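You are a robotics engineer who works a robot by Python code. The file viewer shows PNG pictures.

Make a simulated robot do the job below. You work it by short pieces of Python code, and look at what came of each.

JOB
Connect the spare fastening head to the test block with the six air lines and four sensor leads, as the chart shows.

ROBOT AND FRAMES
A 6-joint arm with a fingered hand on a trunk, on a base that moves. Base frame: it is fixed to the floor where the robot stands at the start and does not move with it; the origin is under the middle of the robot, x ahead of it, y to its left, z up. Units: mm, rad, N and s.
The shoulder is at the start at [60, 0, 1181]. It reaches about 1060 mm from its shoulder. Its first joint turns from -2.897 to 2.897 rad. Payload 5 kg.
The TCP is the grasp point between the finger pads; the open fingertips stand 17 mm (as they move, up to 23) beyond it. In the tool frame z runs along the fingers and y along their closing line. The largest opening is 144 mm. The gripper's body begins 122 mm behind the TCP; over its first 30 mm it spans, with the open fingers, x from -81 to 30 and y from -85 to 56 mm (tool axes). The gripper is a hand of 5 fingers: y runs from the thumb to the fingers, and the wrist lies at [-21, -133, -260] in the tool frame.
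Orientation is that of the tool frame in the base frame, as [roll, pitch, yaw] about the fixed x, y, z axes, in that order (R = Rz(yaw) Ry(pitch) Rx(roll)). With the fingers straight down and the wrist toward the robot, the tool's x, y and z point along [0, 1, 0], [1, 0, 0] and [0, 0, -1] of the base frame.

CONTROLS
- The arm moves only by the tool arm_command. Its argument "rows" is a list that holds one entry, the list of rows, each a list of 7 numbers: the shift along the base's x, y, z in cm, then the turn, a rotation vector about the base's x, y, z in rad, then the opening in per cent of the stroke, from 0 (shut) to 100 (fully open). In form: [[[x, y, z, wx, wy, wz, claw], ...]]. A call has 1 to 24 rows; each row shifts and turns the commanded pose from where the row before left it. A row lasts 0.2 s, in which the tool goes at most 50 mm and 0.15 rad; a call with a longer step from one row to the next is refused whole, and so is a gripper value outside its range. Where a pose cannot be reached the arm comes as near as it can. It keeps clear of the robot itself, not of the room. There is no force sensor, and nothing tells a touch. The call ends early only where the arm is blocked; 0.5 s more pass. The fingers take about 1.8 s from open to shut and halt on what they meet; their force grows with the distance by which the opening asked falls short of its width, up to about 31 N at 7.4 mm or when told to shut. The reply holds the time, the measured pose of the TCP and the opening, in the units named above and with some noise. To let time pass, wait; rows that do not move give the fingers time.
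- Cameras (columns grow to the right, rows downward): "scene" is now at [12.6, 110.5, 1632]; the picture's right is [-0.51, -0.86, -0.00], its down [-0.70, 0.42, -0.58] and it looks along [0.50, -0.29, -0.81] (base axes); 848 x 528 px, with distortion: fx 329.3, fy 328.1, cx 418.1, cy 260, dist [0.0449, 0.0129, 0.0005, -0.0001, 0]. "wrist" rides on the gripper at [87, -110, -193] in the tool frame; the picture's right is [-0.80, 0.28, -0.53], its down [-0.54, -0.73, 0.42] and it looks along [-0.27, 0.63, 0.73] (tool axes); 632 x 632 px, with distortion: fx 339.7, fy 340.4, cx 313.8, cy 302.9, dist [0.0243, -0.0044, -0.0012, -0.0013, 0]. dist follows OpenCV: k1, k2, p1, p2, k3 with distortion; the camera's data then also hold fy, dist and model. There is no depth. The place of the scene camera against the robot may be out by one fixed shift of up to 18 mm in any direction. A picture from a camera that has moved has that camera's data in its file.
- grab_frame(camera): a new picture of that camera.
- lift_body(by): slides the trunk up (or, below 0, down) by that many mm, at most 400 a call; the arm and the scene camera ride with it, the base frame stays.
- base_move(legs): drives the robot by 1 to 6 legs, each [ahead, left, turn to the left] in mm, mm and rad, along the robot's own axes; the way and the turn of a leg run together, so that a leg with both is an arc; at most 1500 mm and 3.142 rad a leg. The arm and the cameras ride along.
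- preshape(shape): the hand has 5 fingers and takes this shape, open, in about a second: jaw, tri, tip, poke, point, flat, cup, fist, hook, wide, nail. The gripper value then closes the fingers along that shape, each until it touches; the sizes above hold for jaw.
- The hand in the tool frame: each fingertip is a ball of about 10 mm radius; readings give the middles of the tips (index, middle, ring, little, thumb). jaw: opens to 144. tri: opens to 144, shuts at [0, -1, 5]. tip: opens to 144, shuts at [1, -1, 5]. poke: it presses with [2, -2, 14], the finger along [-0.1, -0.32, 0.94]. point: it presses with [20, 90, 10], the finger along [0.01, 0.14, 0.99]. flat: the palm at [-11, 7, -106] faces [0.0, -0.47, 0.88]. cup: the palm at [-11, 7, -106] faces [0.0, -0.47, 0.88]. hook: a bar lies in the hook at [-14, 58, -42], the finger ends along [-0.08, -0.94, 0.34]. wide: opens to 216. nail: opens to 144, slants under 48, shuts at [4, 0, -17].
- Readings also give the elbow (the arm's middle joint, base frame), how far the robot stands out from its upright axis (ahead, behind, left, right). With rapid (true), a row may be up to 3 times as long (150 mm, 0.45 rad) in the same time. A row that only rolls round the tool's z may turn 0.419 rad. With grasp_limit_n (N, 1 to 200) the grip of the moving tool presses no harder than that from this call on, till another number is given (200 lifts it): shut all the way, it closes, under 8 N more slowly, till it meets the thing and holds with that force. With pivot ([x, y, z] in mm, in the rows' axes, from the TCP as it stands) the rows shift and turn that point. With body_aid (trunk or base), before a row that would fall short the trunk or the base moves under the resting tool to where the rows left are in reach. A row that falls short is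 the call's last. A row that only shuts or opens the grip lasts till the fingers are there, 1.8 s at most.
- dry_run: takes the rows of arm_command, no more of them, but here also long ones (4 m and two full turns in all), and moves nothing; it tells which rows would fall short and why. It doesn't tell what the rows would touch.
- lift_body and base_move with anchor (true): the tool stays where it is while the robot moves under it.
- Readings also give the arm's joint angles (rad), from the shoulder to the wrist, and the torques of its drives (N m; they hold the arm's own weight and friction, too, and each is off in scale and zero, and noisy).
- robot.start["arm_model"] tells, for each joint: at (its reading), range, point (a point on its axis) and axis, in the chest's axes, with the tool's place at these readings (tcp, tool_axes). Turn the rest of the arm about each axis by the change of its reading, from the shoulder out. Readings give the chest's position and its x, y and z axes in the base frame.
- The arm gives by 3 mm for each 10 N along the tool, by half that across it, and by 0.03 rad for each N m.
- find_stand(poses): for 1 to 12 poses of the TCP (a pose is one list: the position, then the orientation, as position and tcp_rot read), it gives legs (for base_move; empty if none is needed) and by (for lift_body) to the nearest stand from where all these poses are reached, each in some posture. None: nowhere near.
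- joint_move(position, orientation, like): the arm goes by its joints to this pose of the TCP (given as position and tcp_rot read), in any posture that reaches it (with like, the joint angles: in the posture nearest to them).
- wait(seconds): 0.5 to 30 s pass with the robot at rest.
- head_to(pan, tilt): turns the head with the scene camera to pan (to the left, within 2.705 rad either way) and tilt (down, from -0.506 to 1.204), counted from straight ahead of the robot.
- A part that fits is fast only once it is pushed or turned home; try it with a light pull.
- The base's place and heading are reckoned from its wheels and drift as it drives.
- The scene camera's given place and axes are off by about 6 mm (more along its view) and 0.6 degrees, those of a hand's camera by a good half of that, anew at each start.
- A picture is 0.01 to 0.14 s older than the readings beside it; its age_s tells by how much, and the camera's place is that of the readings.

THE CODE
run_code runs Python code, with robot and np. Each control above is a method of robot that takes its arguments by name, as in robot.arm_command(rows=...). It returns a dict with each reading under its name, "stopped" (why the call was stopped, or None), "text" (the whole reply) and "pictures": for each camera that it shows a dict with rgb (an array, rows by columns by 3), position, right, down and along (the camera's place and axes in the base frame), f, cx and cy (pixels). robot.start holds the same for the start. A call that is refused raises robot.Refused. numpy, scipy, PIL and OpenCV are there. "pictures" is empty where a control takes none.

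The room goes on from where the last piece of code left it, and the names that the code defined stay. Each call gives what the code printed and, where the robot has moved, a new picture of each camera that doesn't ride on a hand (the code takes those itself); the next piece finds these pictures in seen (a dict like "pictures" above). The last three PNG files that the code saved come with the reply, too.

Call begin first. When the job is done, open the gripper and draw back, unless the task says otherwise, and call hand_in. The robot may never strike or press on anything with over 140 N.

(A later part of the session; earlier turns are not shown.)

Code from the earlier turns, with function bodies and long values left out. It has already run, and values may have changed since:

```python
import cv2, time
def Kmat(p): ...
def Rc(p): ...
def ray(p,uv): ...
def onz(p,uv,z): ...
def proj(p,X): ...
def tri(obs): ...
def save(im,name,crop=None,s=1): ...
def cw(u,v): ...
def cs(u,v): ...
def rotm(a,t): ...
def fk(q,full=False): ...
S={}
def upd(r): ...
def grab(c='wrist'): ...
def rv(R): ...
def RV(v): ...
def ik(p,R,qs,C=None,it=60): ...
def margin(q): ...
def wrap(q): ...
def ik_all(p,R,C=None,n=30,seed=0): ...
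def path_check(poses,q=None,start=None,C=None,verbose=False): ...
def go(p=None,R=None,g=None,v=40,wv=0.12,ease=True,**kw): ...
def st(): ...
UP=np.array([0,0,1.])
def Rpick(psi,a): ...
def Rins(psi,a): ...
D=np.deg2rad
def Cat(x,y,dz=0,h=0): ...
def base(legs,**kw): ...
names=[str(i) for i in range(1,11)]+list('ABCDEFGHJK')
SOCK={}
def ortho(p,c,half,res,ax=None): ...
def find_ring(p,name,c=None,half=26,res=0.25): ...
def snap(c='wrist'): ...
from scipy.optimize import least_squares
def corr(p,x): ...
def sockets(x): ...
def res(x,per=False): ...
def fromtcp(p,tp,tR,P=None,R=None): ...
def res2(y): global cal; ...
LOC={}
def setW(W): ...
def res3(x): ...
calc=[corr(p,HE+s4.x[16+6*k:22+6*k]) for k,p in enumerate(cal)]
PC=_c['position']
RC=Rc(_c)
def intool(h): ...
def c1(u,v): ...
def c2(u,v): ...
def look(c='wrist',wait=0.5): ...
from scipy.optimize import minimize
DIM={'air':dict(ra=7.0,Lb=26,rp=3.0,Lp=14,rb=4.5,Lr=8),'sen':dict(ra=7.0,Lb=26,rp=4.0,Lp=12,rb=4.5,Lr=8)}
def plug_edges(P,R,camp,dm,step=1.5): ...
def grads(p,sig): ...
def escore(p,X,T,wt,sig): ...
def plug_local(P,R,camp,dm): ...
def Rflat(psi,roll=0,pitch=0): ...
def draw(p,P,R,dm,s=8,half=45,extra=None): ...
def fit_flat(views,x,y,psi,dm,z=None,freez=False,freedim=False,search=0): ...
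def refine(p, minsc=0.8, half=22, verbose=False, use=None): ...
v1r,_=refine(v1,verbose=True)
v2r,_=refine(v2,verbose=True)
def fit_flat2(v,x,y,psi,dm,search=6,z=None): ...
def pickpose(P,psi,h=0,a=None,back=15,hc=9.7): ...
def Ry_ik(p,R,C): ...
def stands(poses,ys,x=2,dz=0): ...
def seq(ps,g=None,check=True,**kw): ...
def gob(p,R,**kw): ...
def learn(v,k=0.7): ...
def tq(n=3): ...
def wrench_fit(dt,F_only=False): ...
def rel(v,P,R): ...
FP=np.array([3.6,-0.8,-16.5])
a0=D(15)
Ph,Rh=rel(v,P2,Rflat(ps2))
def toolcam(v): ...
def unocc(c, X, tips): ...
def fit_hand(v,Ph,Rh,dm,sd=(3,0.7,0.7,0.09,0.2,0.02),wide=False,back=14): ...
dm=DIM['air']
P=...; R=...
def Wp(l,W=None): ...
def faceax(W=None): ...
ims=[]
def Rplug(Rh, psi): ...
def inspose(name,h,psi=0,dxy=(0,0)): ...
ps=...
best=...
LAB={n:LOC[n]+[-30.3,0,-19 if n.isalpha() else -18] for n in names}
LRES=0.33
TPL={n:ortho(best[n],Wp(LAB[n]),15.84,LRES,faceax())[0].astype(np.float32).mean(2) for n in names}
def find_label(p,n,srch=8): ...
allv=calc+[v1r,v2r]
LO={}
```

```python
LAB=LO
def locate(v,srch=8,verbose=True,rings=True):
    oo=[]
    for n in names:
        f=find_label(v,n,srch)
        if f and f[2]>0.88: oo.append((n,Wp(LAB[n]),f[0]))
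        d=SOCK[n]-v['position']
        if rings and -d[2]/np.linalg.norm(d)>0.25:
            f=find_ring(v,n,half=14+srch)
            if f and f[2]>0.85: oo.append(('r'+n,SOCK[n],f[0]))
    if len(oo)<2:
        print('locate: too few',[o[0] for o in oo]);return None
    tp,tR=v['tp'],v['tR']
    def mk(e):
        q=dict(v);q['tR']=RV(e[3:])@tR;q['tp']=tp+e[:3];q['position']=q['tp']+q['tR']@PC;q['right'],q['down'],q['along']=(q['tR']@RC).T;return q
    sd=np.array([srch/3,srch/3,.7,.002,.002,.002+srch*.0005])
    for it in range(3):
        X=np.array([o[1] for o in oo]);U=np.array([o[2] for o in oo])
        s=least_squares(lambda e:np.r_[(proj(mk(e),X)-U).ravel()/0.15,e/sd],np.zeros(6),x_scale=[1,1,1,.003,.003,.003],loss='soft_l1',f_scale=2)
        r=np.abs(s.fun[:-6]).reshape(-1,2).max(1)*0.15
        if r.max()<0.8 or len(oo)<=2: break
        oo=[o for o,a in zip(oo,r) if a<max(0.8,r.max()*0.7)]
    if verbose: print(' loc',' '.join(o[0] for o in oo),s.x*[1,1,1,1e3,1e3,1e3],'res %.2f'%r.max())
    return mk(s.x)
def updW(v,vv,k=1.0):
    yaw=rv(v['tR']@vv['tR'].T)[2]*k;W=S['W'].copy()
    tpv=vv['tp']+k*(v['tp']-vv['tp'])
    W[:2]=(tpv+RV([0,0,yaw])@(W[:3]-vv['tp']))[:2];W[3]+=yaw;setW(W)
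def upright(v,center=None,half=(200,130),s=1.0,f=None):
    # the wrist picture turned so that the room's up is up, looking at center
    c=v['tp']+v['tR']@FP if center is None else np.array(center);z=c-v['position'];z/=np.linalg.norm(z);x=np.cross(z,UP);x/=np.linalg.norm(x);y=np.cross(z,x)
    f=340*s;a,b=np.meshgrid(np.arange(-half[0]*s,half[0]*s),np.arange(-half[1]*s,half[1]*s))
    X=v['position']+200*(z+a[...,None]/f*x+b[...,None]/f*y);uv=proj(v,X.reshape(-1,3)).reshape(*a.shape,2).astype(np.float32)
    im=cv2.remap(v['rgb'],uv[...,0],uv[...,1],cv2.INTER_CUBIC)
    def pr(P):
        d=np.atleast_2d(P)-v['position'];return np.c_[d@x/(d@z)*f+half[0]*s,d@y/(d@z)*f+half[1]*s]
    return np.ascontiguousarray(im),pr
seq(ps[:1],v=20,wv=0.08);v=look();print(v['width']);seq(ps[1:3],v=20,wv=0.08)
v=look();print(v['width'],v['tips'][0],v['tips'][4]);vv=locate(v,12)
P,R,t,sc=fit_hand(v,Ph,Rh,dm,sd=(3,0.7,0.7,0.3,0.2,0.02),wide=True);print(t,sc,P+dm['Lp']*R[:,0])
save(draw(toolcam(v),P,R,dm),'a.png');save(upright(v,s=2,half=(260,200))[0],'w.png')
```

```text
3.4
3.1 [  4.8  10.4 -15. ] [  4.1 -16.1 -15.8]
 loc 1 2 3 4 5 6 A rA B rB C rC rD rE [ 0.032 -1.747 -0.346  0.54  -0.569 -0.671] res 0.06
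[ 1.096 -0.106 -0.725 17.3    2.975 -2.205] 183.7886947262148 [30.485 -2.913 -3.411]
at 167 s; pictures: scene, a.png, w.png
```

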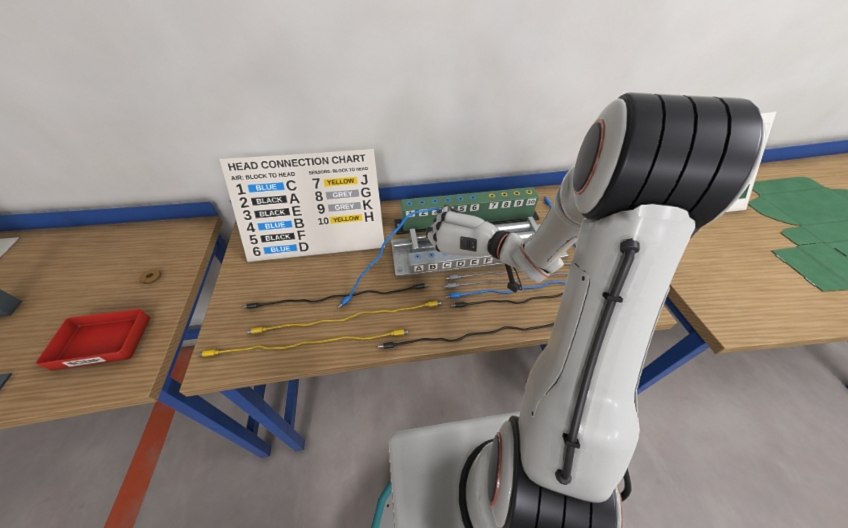

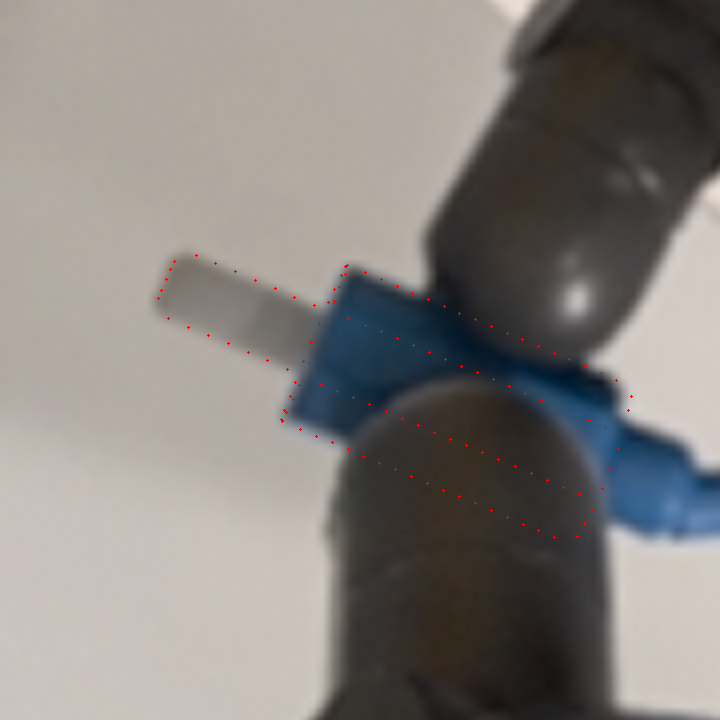

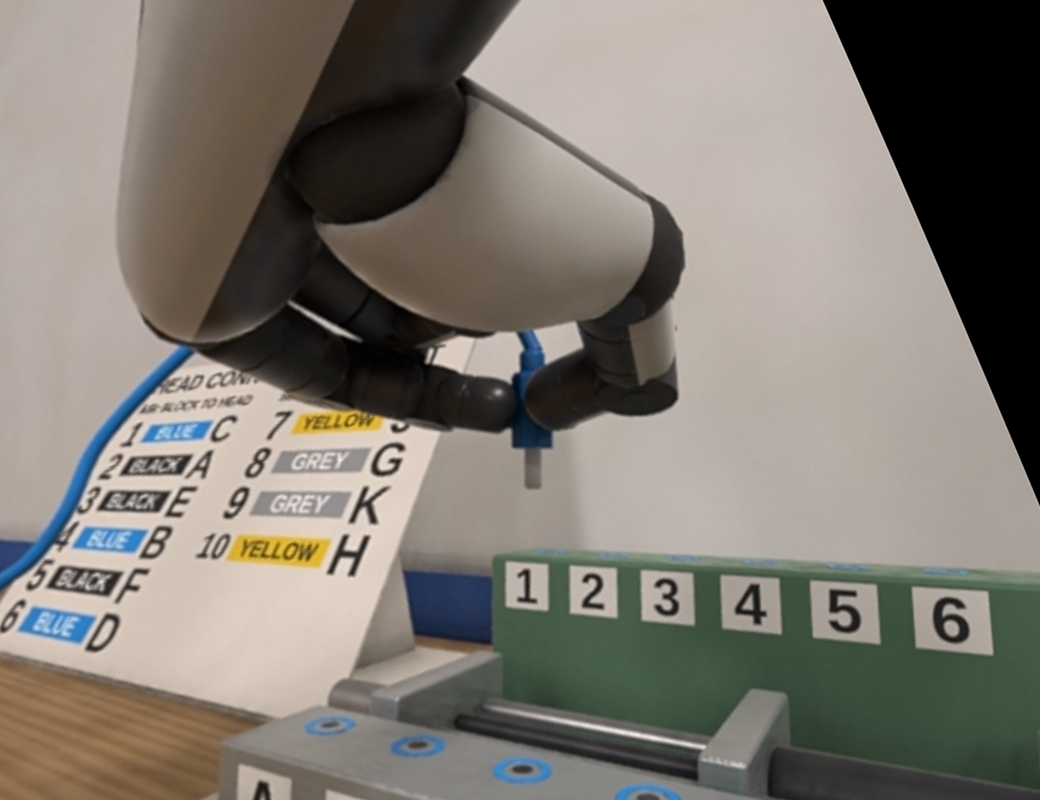

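```python
S['Ph0'],S['Rh0']=Ph,Rh
S['Ph'],S['Rh']=P,R
updW(v,vv);vv=locate(v,4,False);learn(vv,1)
def state(name,fit=True,sd=(2,0.6,0.6,0.1,0.1,0.02),verbose=True):
    v=look();vv=locate(v,4,False) or v;dm=S['dm']
    if fit:
        P,R,t,sc=fit_hand(v,S['Ph'],S['Rh'],dm,sd=sd)
    else: P,R,t,sc=S['Ph'],S['Rh'],0,0
    tip=vv['tp']+vv['tR']@(P+dm['Lp']*R[:,0])-SOCK[name];ax=vv['tR']@R[:,0]
    F=wrench_fit(np.array(S['r']['joint torques'])-S['t0'],True) if S.get('t0') is not None else None
    if verbose: print('tip',tip,'tilt',np.rad2deg(ax[:2]),'fit',t,round(sc),'F',F,'w',v['width'])
    return dict(v=vv,P=P,R=R,tip=tip,ax=ax,F=F,t=t,sc=sc)
def showins(s_,name,s=7,half=(40,45)):
    vv=s_['v'];im,pr=upright(vv,SOCK[name]+[0,0,12],half=half,s=s);im=(255*(im/255.)**0.7).astype(np.uint8)
    X,T,w=plug_edges(vv['tp']+vv['tR']@s_['P'],vv['tR']@s_['R'],vv['position'],S['dm'])
    for u in pr(X): cv2.circle(im,tuple(np.round(u).astype(int)),1,(255,0,0),-1)
    an=np.linspace(0,2*np.pi,24)
    for u in pr(np.r_[SOCK[name]+np.c_[np.cos(an),np.sin(an),0*an]*9.7,[SOCK[name]+[0,0,z] for z in (0,2,4)]]): cv2.circle(im,tuple(np.round(u).astype(int)),1,(0,255,0),-1)
    return im
S['t0']=None;ims=[]
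for h in (25,8,3):
    gob(*inspose('C',h),v=15 if h>20 else 6);s_=state('C');learn(s_['v'],0.9);S['Ph'],S['Rh']=s_['P'],s_['R'];ims.append(showins(s_,'C'))
save(np.hstack(ims),'a.png');print(S['Ph'],S['Rh'][:,0])
```

```text
tip [ 1.447  1.084 24.845] tilt [3.487 0.07 ] fit [-0.445 -0.446 -0.145  3.365  3.474 -0.999] 159 F None w 2.8
tip [-0.165  0.902  7.396] tilt [-0.622  0.216] fit [ 0.447 -0.158 -0.085 -1.438 -0.551 -0.045] 115 F None w 3.1
tip [ 0.148 -0.061  3.505] tilt [-0.209 -0.098] fit [ 0.067 -0.093 -0.034  0.629 -0.216  0.209] 111 F None w 3.1
[17.322 -2.542 -6.493] [0.933 0.013 0.359]
at 176 s; pictures: scene, a.png
```

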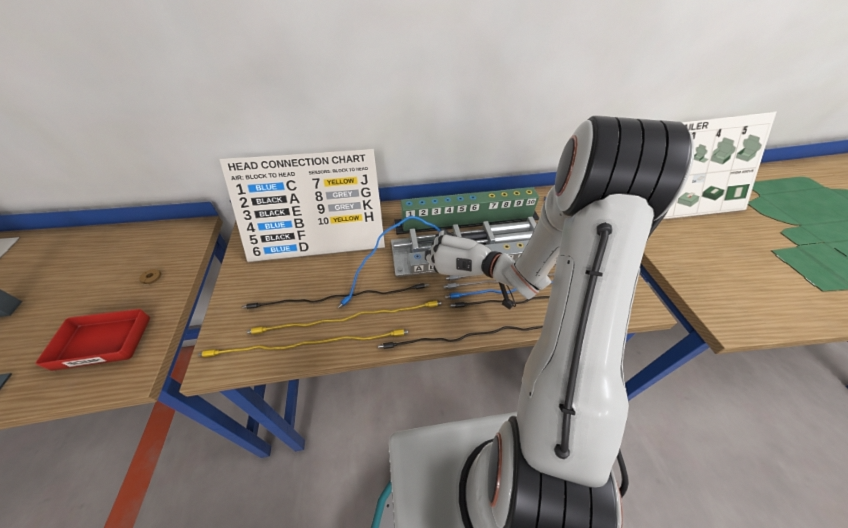

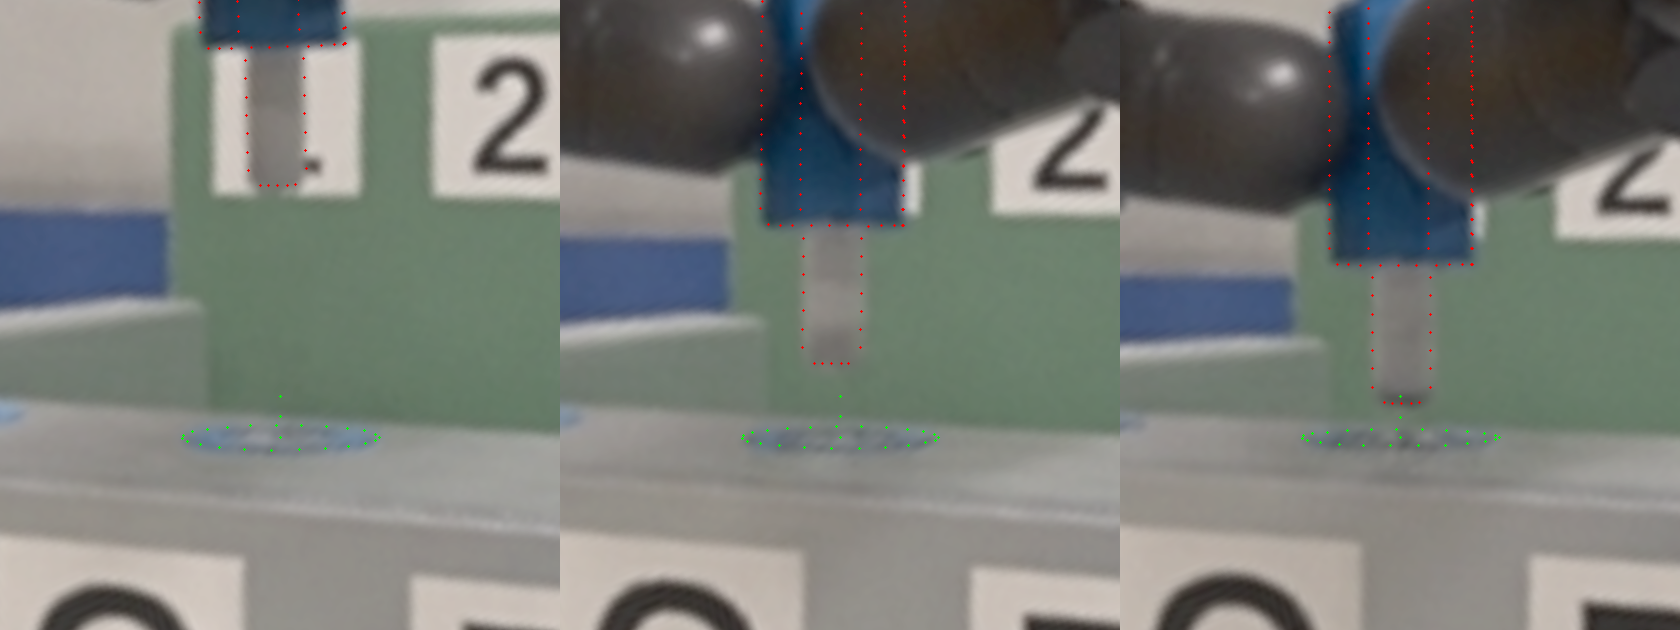

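```python
S['t0']=tq(3);ims=[]
for h in (1,-1,-3,-5,-7):
    gob(*inspose('C',h),v=4);print(h,end=' ');s_=state('C');ims.append(showins(s_,'C',s=5))
    if s_['F'][2]>7: break
save(np.hstack(ims),'a.png')
```

```text
1 tip [-0.009 -0.127  1.022] tilt [-0.675  0.514] fit [-0.095 -0.114 -0.163  1.483 -0.872 -0.419] 109 F [-0.046 -0.118  0.055] w 3.1
-1 tip [ 0.345  0.165 -0.453] tilt [-0.406  0.33 ] fit [-0.099 -0.185 -0.124  1.315 -0.569 -0.347] 111 F [0.34  0.65  2.995] w 3.1
-3 tip [ 0.155  0.989 -2.276] tilt [-0.452  0.758] fit [-0.596 -0.171 -0.256  1.826 -0.797 -0.621] 107 F [1.743 3.174 2.34 ] w 2.6
-5 tip [ 0.084  1.191 -3.205] tilt [-0.429  1.073] fit [-0.74  -0.228 -0.333 -0.23  -0.961 -0.938] 106 F [2.75  3.163 3.82 ] w 2.6
-7 tip [ 0.017  1.034 -5.619] tilt [-0.48   0.751] fit [-0.659 -0.176 -0.087 -0.94  -0.813 -0.64 ] 103 F [0.786 2.381 4.086] w 2.7
at 183 s; pictures: scene, a.png
```

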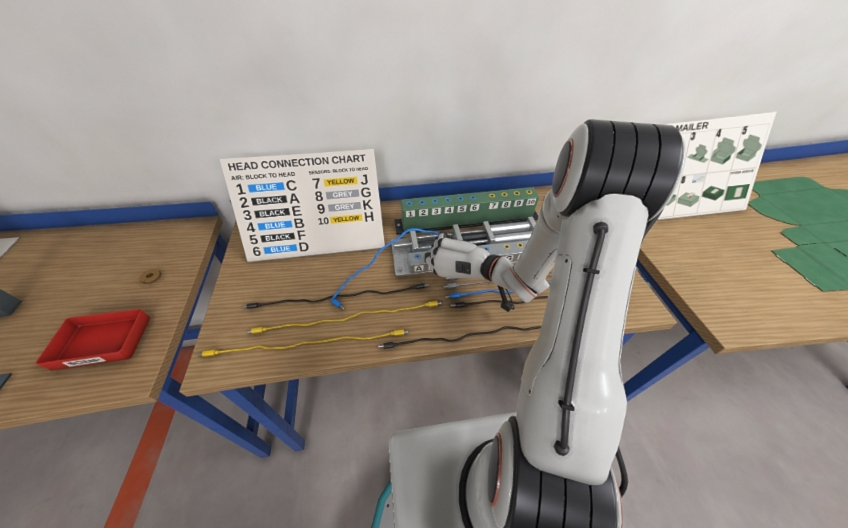

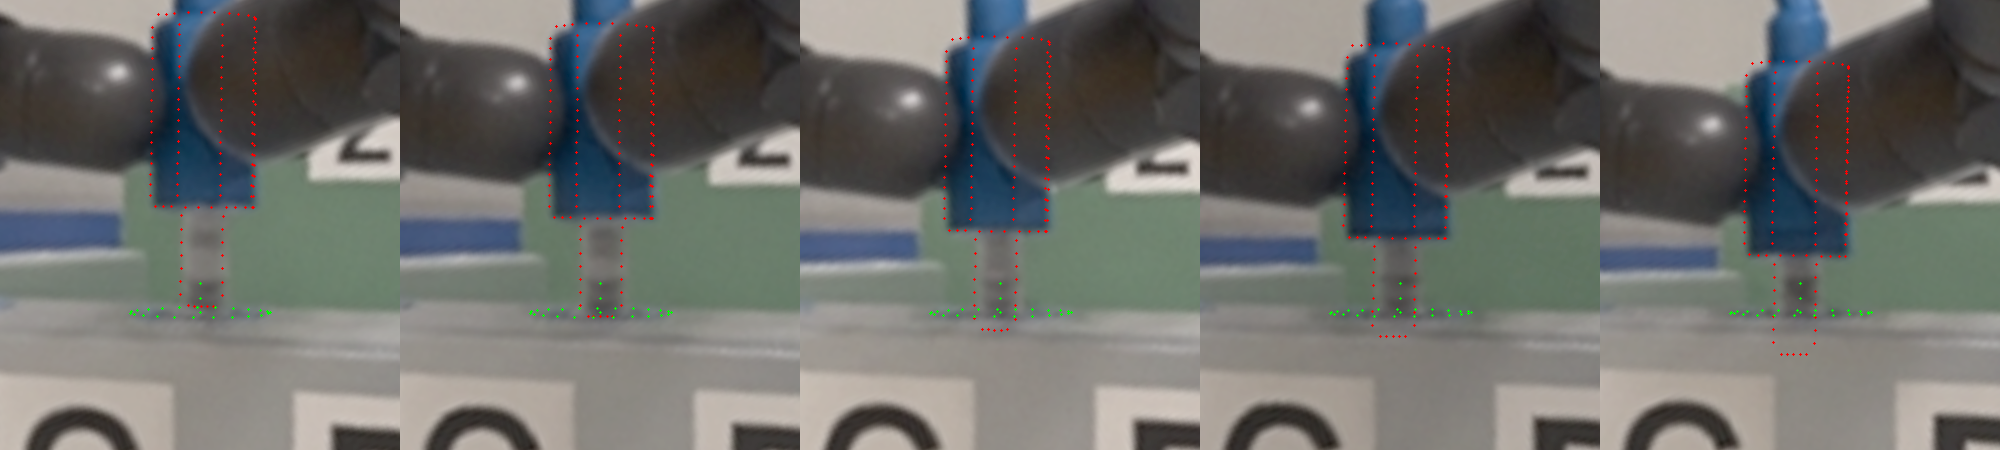

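```python
ims=[]
for h in (-9,-11,-13,-14.5,-16,-17.5,-19,-20.5):
    gob(*inspose('C',h,dxy=(0.7,0.9)),v=4);print(h,end=' ');s_=state('C');ims.append(showins(s_,'C',s=5,half=(24,45)))
    if s_['F'][2]>16 : break
save(np.hstack(ims),'a.png')
```

```text
-9 tip [ 1.289  0.676 -6.542] tilt [ 1.251 -0.392] fit [-0.864 -0.289 -0.431  1.2    1.167 -0.199] 101 F [0.137 0.387 7.574] w 2.7
-11 tip [ 1.792  0.929 -6.708] tilt [1.881 0.031] fit [-1.49  -0.316 -0.561  1.656  1.547 -0.806] 101 F [ 0.532  0.968 10.932] w 2.7
-13 tip [ 0.766  1.092 -7.172] tilt [0.035 0.406] fit [-2.115 -0.362 -0.347 -0.985 -0.281 -0.561] 102 F [-1.921  0.644 15.371] w 3.6
-14.5 tip [ 1.197  0.644 -8.142] tilt [ 1.367 -0.111] fit [-2.046 -0.272 -0.379 -0.395  1.077 -0.482] 100 F [-0.693  0.79  15.932] w 3.6
-16 tip [ 0.641  0.998 -8.255] tilt [0.102 0.692] fit [-2.255 -0.259 -0.26  -0.821 -0.36  -0.813] 99 F [-1.824  1.496 18.26 ] w 3.7
at 188 s; pictures: scene, a.png
```

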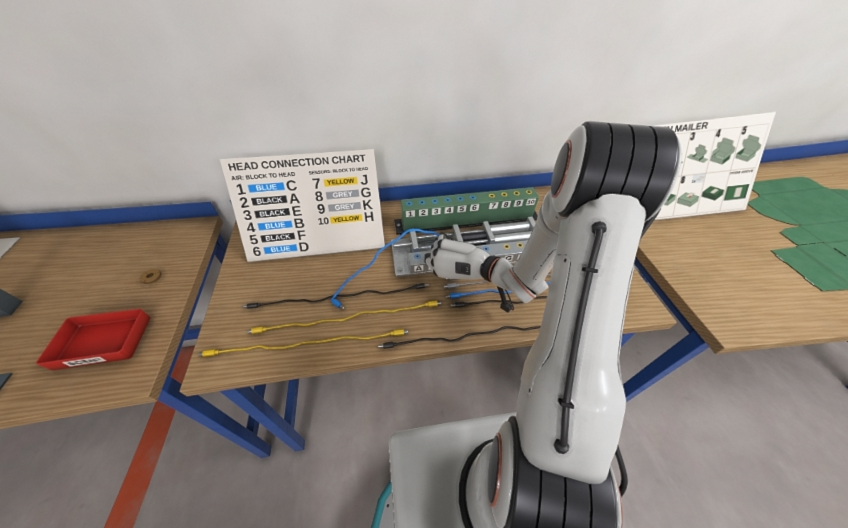

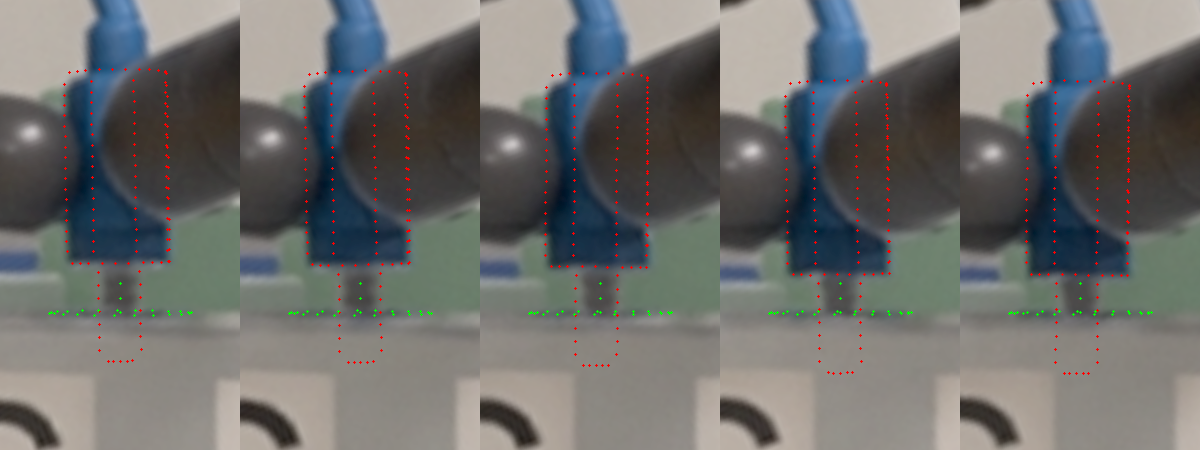

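```python
ims=[]
for h in (-17.5,-19,-20.5,-22,-23.5):
    gob(*inspose('C',h,dxy=(0.5,1.1)),v=4);print(h,end=' ');s_=state('C',sd=(5,0.6,0.6,0.1,0.1,0.02));ims.append(showins(s_,'C',s=5,half=(24,45)));print('   ',S['r']['fingertips'][0],S['r']['fingertips'][4],np.rad2deg(rv(s_['v']['tR']@inspose('C',h)[1].T)))
    if s_['F'][2]>27 or s_['tip'][2]<-13.3: break
save(np.hstack(ims),'a.png')
```

```text
-17.5 tip [ -0.449   0.684 -14.107] tilt [-0.741  0.517] fit [ 0.346 -0.077 -0.053 -0.535 -1.111 -0.33 ] 87 F [-0.731  0.655 14.389] w 3.7
    [5.0, 10.3, -15.7] [3.2, -15.8, -17.0] [-0.157 -0.201 -0.117]
at 189 s; pictures: scene, a.png
```

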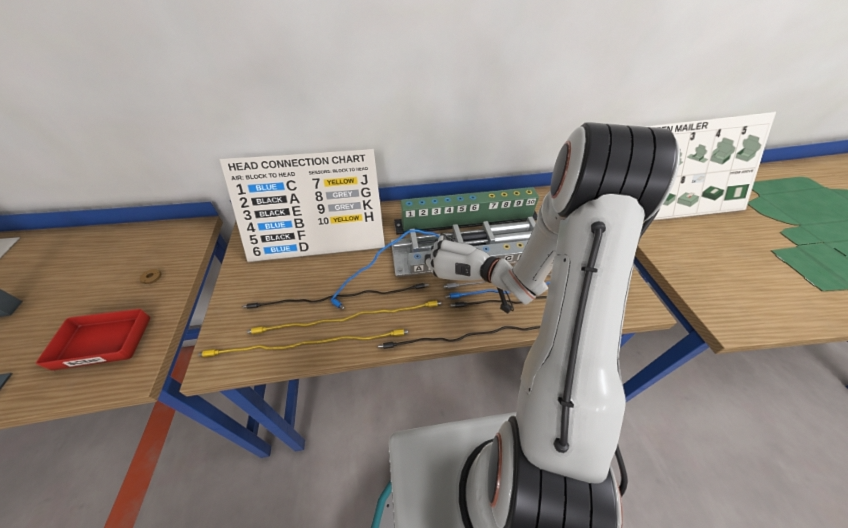

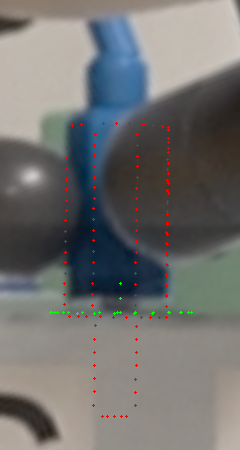

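```python
def raw(vv,name,s=6,half=(24,45)):
    im,pr=upright(vv,SOCK[name]+[0,0,12],half=half,s=s);im=(255*(im/255.)**0.65).astype(np.uint8)
    z=SOCK[name]-vv['position'];x=np.cross(z,UP);x/=np.linalg.norm(x)
    for hh in (0,26):
        for sg in (-1,1):
            a,b=pr([SOCK[name]+[0,0,hh]+sg*x*9,SOCK[name]+[0,0,hh]+sg*x*13]);cv2.line(im,tuple(np.round(a).astype(int)),tuple(np.round(b).astype(int)),(0,255,0),1)
    return im
ims=[]
for h in (-19,-20.5,-22,-23.5):
    gob(*inspose('C',h,dxy=(0.5,1.1)),v=4);print(h,end=' ');s_=state('C',fit=False);ims.append(raw(s_['v'],'C'))
    if s_['F'][2]>24: break
save(np.hstack(ims),'a.png')
```

```text
-19 tip [  0.007   0.301 -15.259] tilt [ 0.136 -0.167] fit 0 0 F [-0.558  1.332 13.881] w 3.8
-20.5 tip [  0.161   0.455 -15.327] tilt [ 0.191 -0.233] fit 0 0 F [-3.359 -1.135 19.633] w 4.0
-22 tip [ -0.711   0.291 -17.209] tilt [ 0.091 -0.144] fit 0 0 F [-5.457 -2.944 18.996] w 3.3
-23.5 tip [ -0.978   0.053 -18.191] tilt [ 0.11  -0.126] fit 0 0 F [-4.546  0.759 21.535] w 3.3
at 193 s; pictures: scene, a.png
```

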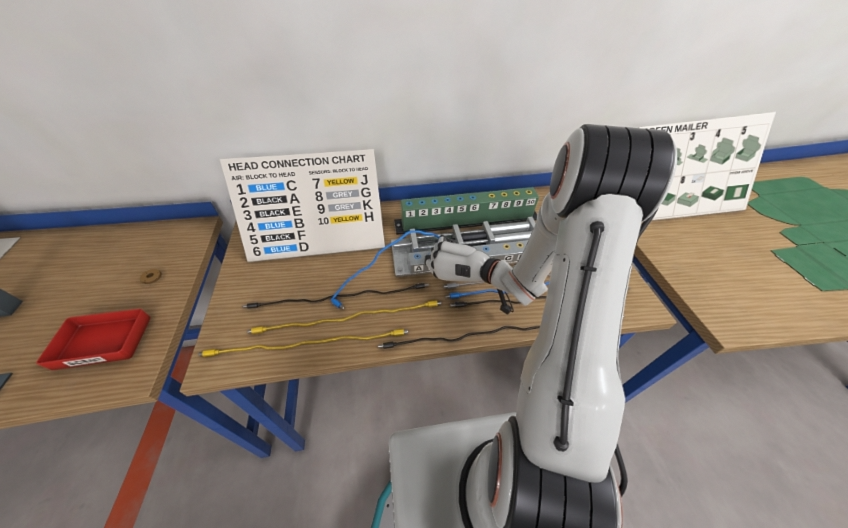

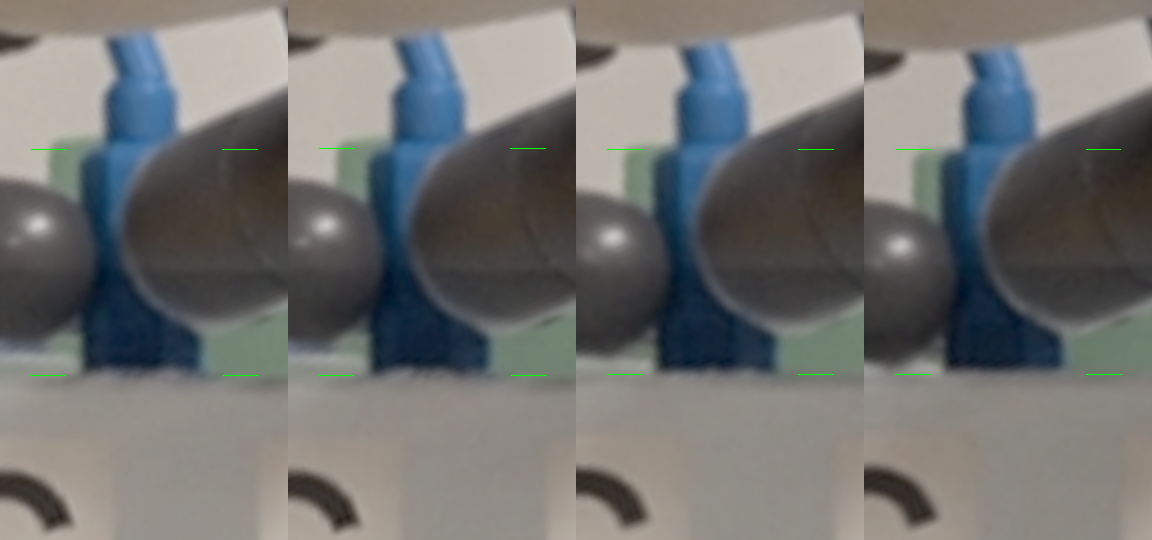

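```python
ims=[]
for h in (-19,-16.5,-15,-13.5,-12):
    gob(*inspose('C',h,dxy=(0.5,1.1)),v=4);print(h,end=' ');s_=state('C',fit=False);ims.append(raw(s_['v'],'C'))
    if s_['F'][2]<-5: break
gob(*inspose('C',h-2,dxy=(0.5,1.1)),v=4)
go(g=16,grasp_limit_n=5);v=look();print(v['width'],v['tips'][0],v['tips'][4]);ims.append(raw(locate(v,4,False),'C'))
p,R=inspose('C',-10,dxy=(-35,0));gob(p,R,v=10);gob(p+[-10,0,40],R,v=20)
v=look();vv=locate(v,4);ims.append(raw(vv,'C'))
save(np.hstack(ims),'a.png');save(upright(vv,SOCK['C'],s=2,half=(260,200))[0],'w.png')
```

```text
-19 tip [ -1.074   0.237 -17.801] tilt [-0.101 -0.108] fit 0 0 F [-4.082 -2.691  7.372] w 3.3
-16.5 tip [ -1.004   0.151 -17.237] tilt [-0.133 -0.087] fit 0 0 F [-3.791 -1.476  2.496] w 3.2
-15 tip [ -0.903   0.274 -16.695] tilt [-0.185 -0.08 ] fit 0 0 F [-3.324 -2.932 -1.659] w 2.7
-13.5 tip [ -0.825   0.189 -16.347] tilt [-0.213 -0.055] fit 0 0 F [-2.792 -1.86  -4.343] w 2.6
-12 tip [  0.945   0.995 -12.733] tilt [0.297 0.108] fit 0 0 F [ 0.592  2.348 -4.869] w 2.7
23.3 [  2.6  22.7 -15.2] [  2.7 -23.  -17.7]
 loc 2 3 4 5 6 A B C D E F [ 0.909 -0.335 -0.1   -0.346 -1.435 -0.037] res 0.09
at 204 s; pictures: scene, w.png
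```

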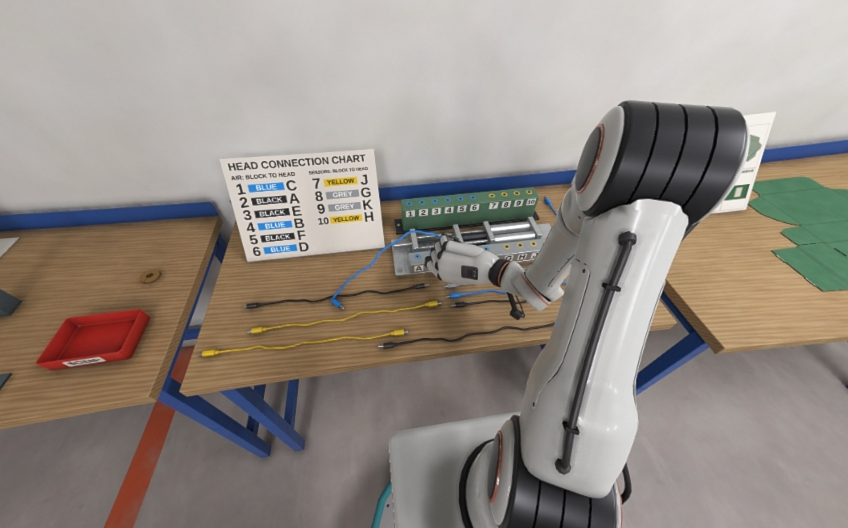

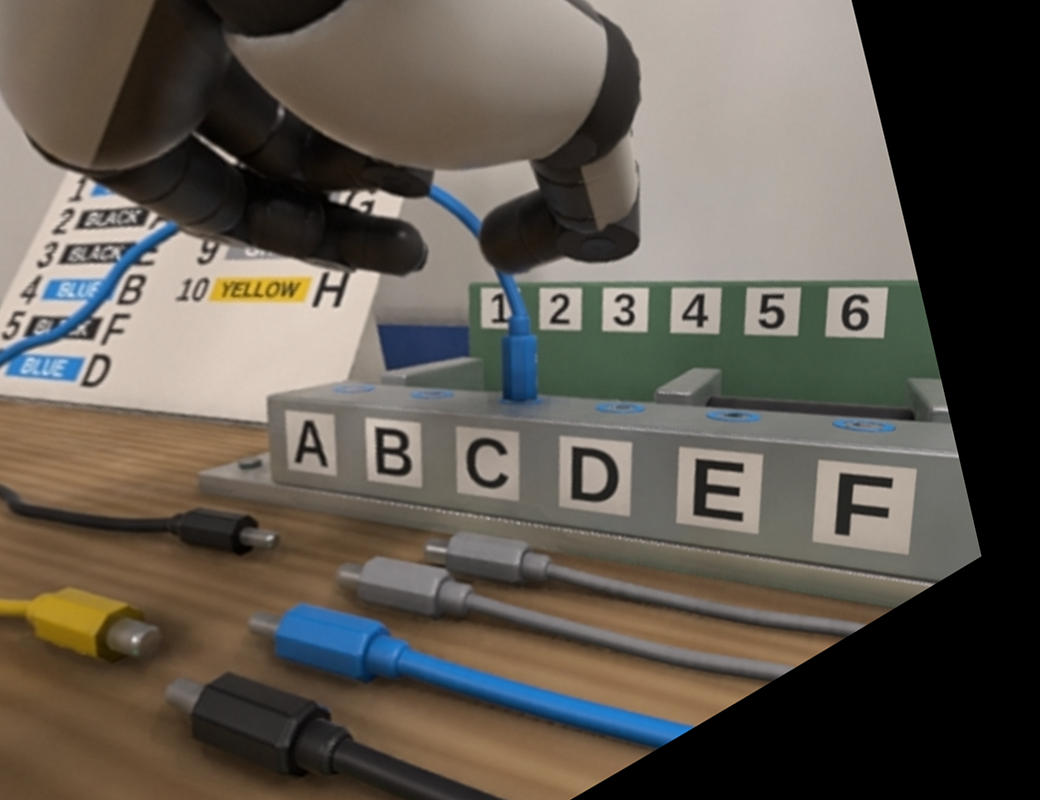

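View /workdir/runs/start0/a.png

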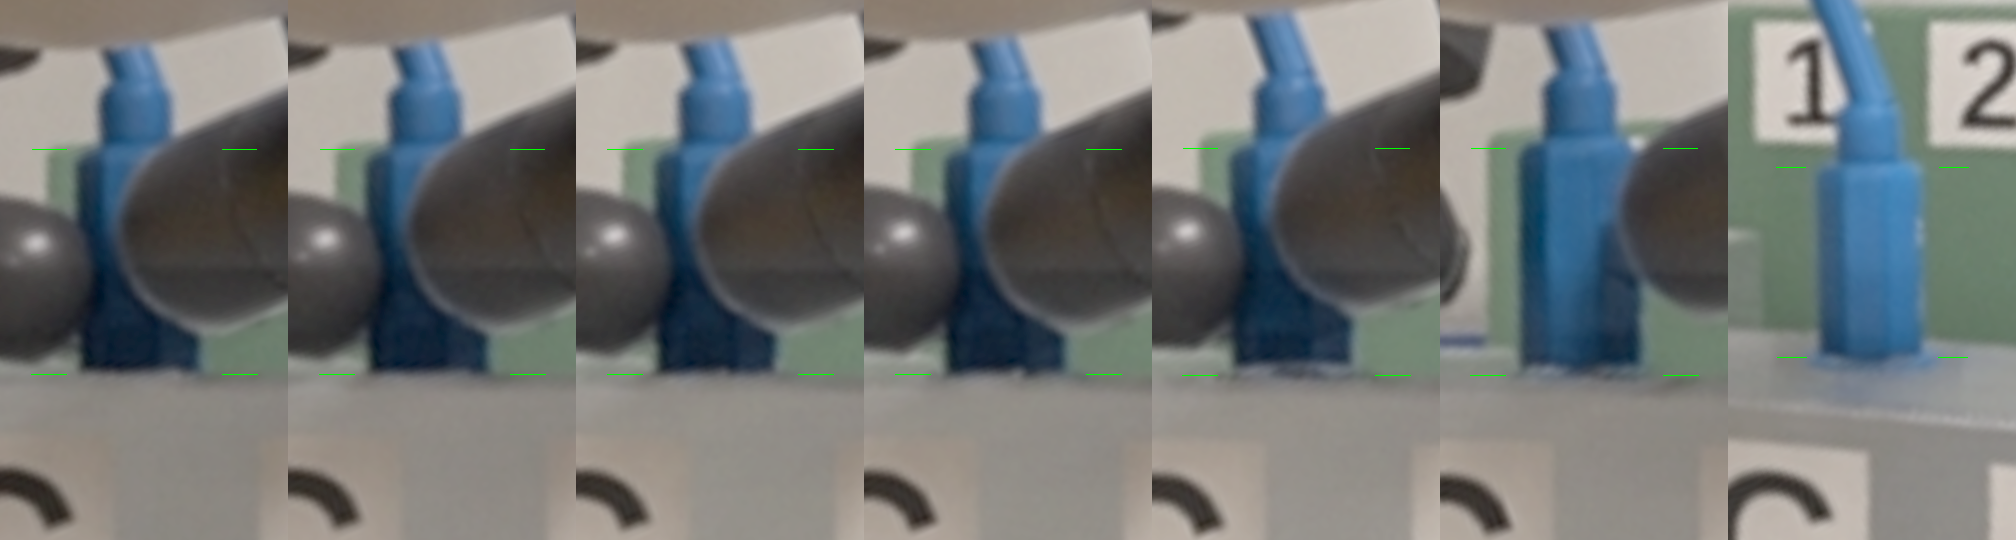

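```python
def grippose(name,a,psi=0,hz=16,de=2.0,back=0,dz=0):
    R=Rins(psi,a);e=np.array([np.cos(psi),np.sin(psi),0])
    return SOCK[name]+[0,0,hz+dz]-(de+back)*e-R@(FP+[0,-1.2,0]),R
def top_height(vv,name,col):
    # height of the boot's top / body's top from the colour profile along the plug's axis
    z=SOCK[name]-vv['position'];z[2]=0;z/=np.linalg.norm(z);x=np.cross(z,UP)
    im,X=ortho(vv,SOCK[name]+[0,0,18],(14,24),0.1,(x,-UP));return im
a1=D(30)
gob(*grippose('C',a1,back=35,dz=5),v=15);gob(*grippose('C',a1,back=12),v=8);v=look();vv=locate(v,4);learn(vv,1)
gob(*grippose('C',a1),v=5);v=look();vv=locate(v,4);print(vv['tp']-grippose('C',a1)[0]);learn(vv,0.8);gob(*grippose('C',a1),v=5)
S['t0']=tq(3);ims=[raw(locate(look(wait=0),4,False),'C',half=(20,45))]
go(g=0,grasp_limit_n=24)
for dz in (0,1.5,3,4.5,6,7.5):
    gob(*grippose('C',a1,dz=dz),v=4);v=look();vv=locate(v,4,False);F=wrench_fit(tq(1)-S['t0'],True);print(dz,vv['tp']-grippose('C',a1)[0],F,v['width'],v['tips'][0],v['tips'][4]);ims.append(raw(vv,'C',half=(20,45)))
    if F[2]<-9: break
save(np.hstack(ims),'a.png')
```

```text
loc 4 5 A B C D E [ 0.288 -0.163 -0.043  0.434  0.294 -0.169] res 0.09
 loc 4 5 A B C D E [ 0.248 -0.195  0.435  0.13   0.299  0.586] res 0.11
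[ 0.093  0.047 -0.613]
0 [-0.584  0.829  1.006] [-1.433  2.369  0.863] 4.0 [  6.9  10.9 -15. ] [  3.2 -16.4 -18.6]
1.5 [-0.603  0.783  1.168] [-1.078  3.132 -2.371] 3.8 [  6.9  10.9 -15. ] [  3.2 -16.4 -18.6]
3 [-0.624  0.698  1.428] [-1.002  2.568 -4.727] 3.7 [  6.9  10.9 -15. ] [  3.2 -16.4 -18.6]
4.5 [-0.106  0.8    3.149] [ -2.01   -0.147 -10.337] 3.0 [  6.9  10.9 -15. ] [  4.1 -15.8 -18.3]
at 219 s; pictures: scene, a.png
```

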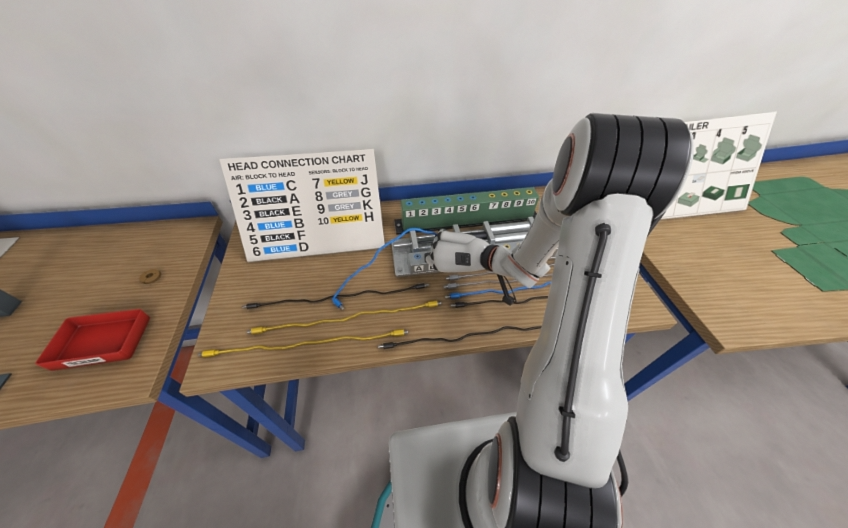

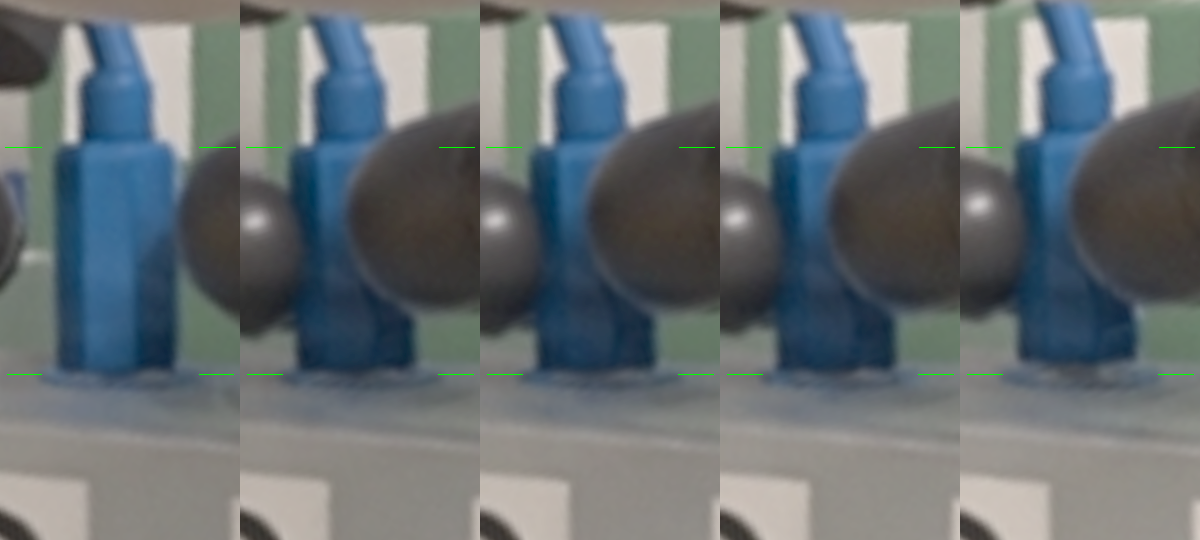

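```python
ims=[]
for dz in (1,-1,-2.5,-4,-5.5,-7):
    gob(*grippose('C',a1,dz=dz),v=4);v=look();vv=locate(v,4,False);F=wrench_fit(tq(1)-S['t0'],True);print(dz,vv['tp']-grippose('C',a1)[0],F,v['width']);ims.append(raw(vv,'C',half=(20,45)))
    if F[2]>17: break
while True:
    dz+=1.5;gob(*grippose('C',a1,dz=dz),v=4);F=wrench_fit(tq(1)-S['t0'],True);print(dz,F)
    if F[2]<-1.5: break
ims.append(raw(locate(look(wait=0),4,False),'C',half=(20,45)))
go(g=16,grasp_limit_n=5);ims.append(raw(locate(look(),4,False),'C',half=(20,45)))
save(np.hstack(ims),'a.png')
gob(*grippose('C',a1,back=35,dz=3),v=10)
```

```text
1 [0.198 0.884 2.723] [-3.146  0.685 -2.936] 3.4
-1 [-0.033  0.828  2.194] [-2.419  3.319  2.835] 3.6
-2.5 [-0.096  1.05   1.844] [-2.962  1.457  5.944] 3.7
-4 [0.081 1.2   1.332] [-3.963  2.63   9.596] 4.3
-5.5 [0.151 1.109 0.997] [-4.015  4.073 11.906] 4.4
-7 [0.168 1.108 0.303] [-4.112  4.596 13.329] 4.5
-5.5 [-3.535  4.395  9.78 ]
-4.0 [-1.608  4.046  4.513]
-2.5 [-2.408  3.665  0.831]
-1.0 [-3.584  2.798 -1.241]
0.5 [-3.545  2.504 -3.339]
at 236 s; pictures: scene, a.png
```

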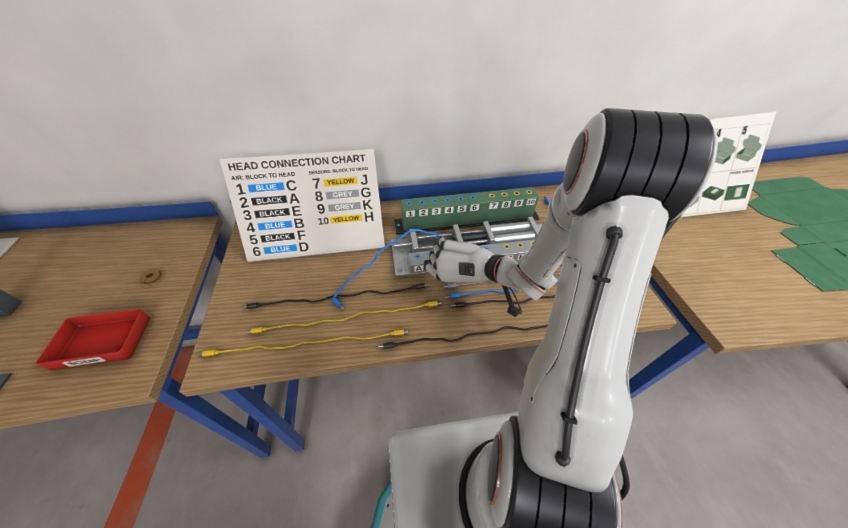

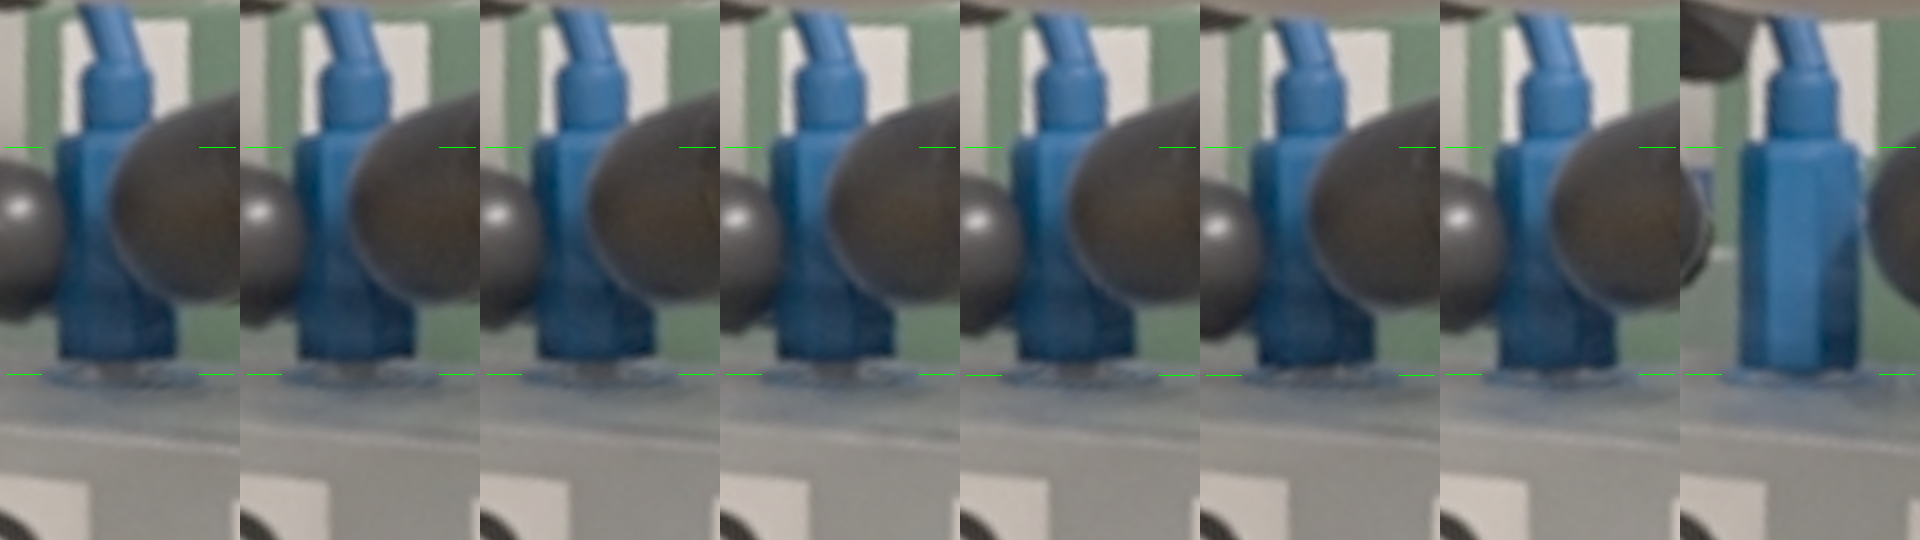

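```python
gob(*grippose('C',a1,hz=18,back=10),v=10);gob(*grippose('C',a1,hz=18),v=5);v=look();learn(locate(v,4,False),0.8);gob(*grippose('C',a1,hz=18),v=5)
S['t0']=tq(2);go(g=0,grasp_limit_n=31);ims=[]
for dz in (-4,-6,-8,-10,-12):
    gob(*grippose('C',a1,hz=18,dz=dz),v=4);v=look();vv=locate(v,4,False);F=wrench_fit(np.array(S['r']['joint torques'])-S['t0'],True);print(dz,vv['tp']-grippose('C',a1,hz=18)[0],F,v['width']);ims.append(raw(vv,'C',half=(20,45)))
    if F[2]>21: break
gob(*grippose('C',a1,hz=18,dz=dz+F[2]/2.9-0.5),v=4);print(wrench_fit(tq(1)-S['t0'],True))
go(g=16,grasp_limit_n=5);ims.append(raw(locate(look(),4,False),'C',half=(20,45)))
save(np.hstack(ims),'a.png')
gob(*grippose('C',a1,back=35,dz=3),v=10)
gob(*grippose('C',a1,back=80,dz=60),v=20)
```

```text
-4 [-0.247  0.197 -0.789] [-1.033  0.761  9.1  ] 6.6
-6 [-0.432  0.351 -1.755] [-1.712  0.751 11.578] 6.6
-8 [-0.601  0.088 -1.974] [ 0.636  3.623 12.186] 6.6
-10 [-0.545  0.094 -2.598] [-2.237  2.463 17.484] 6.8
-12 [-0.657  0.077 -3.304] [-3.628  2.034 22.292] 7.3
[-2.746 -0.155  3.67 ]
at 252 s; pictures: scene, a.png
```

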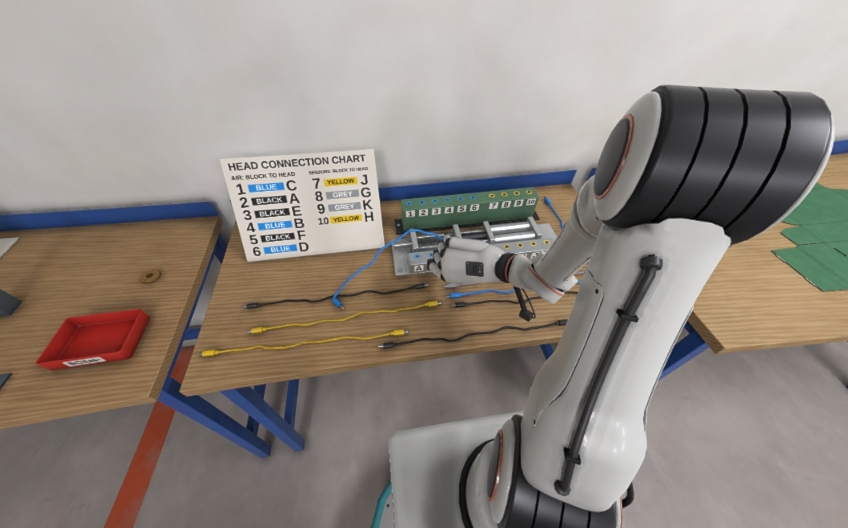

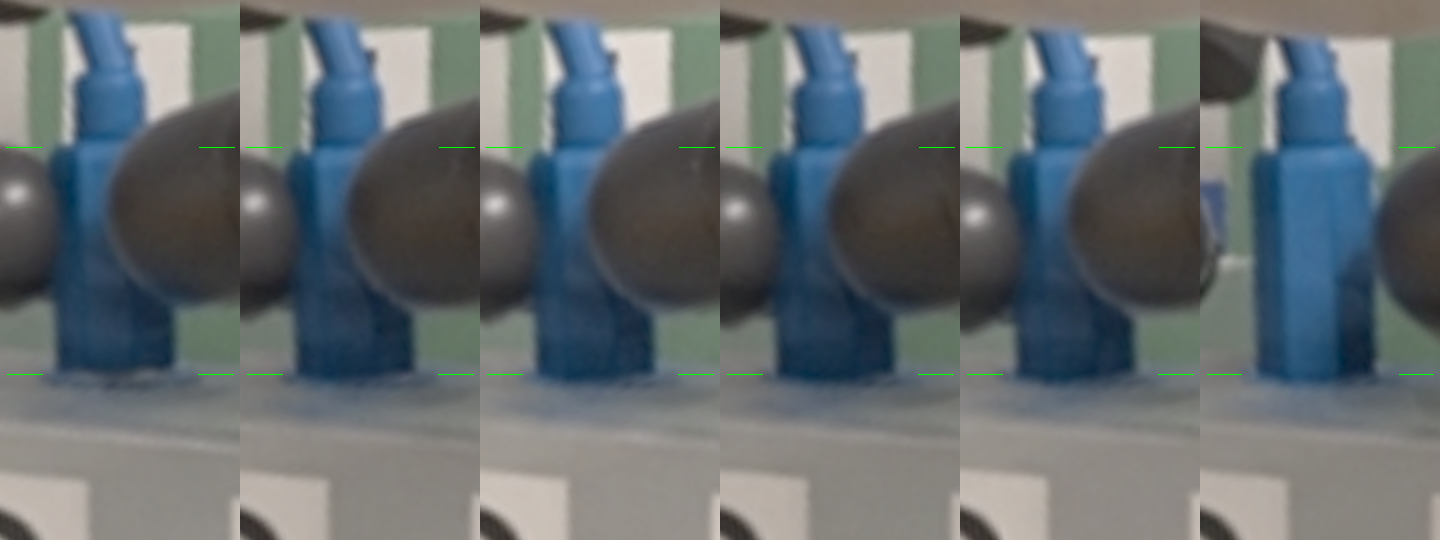

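```python
a0=D(17)
ps=[(np.array([540,-300,1060.]),Rins(D(0),D(55))),(np.array([530,-130,1020.]),Rpick(D(165),a0))]
print(path_check(ps,verbose=True));seq(ps)
v=look();save(v,'w.png',s=1.5)
print(onz(seen['scene'],(338,303),867))
```

```text
[ 0.438  0.028  0.     2.279 -1.727 -1.147  0.511] 0.29 117.1 0.0
[ 0.022  0.416  0.     1.825 -1.979 -1.356  1.871] 0.74 120.5 0.0
{'q': array([ 0.022,  0.416,  0.   ,  1.825, -1.979, -1.356,  1.871]), 'margin': np.float64(0.17), 'smin': np.float64(103.4), 'err': np.float64(0.0), 'jump': np.float64(0.22)}
[578.781  11.452 867.   ]
at 257 s; pictures: scene, w.png
```

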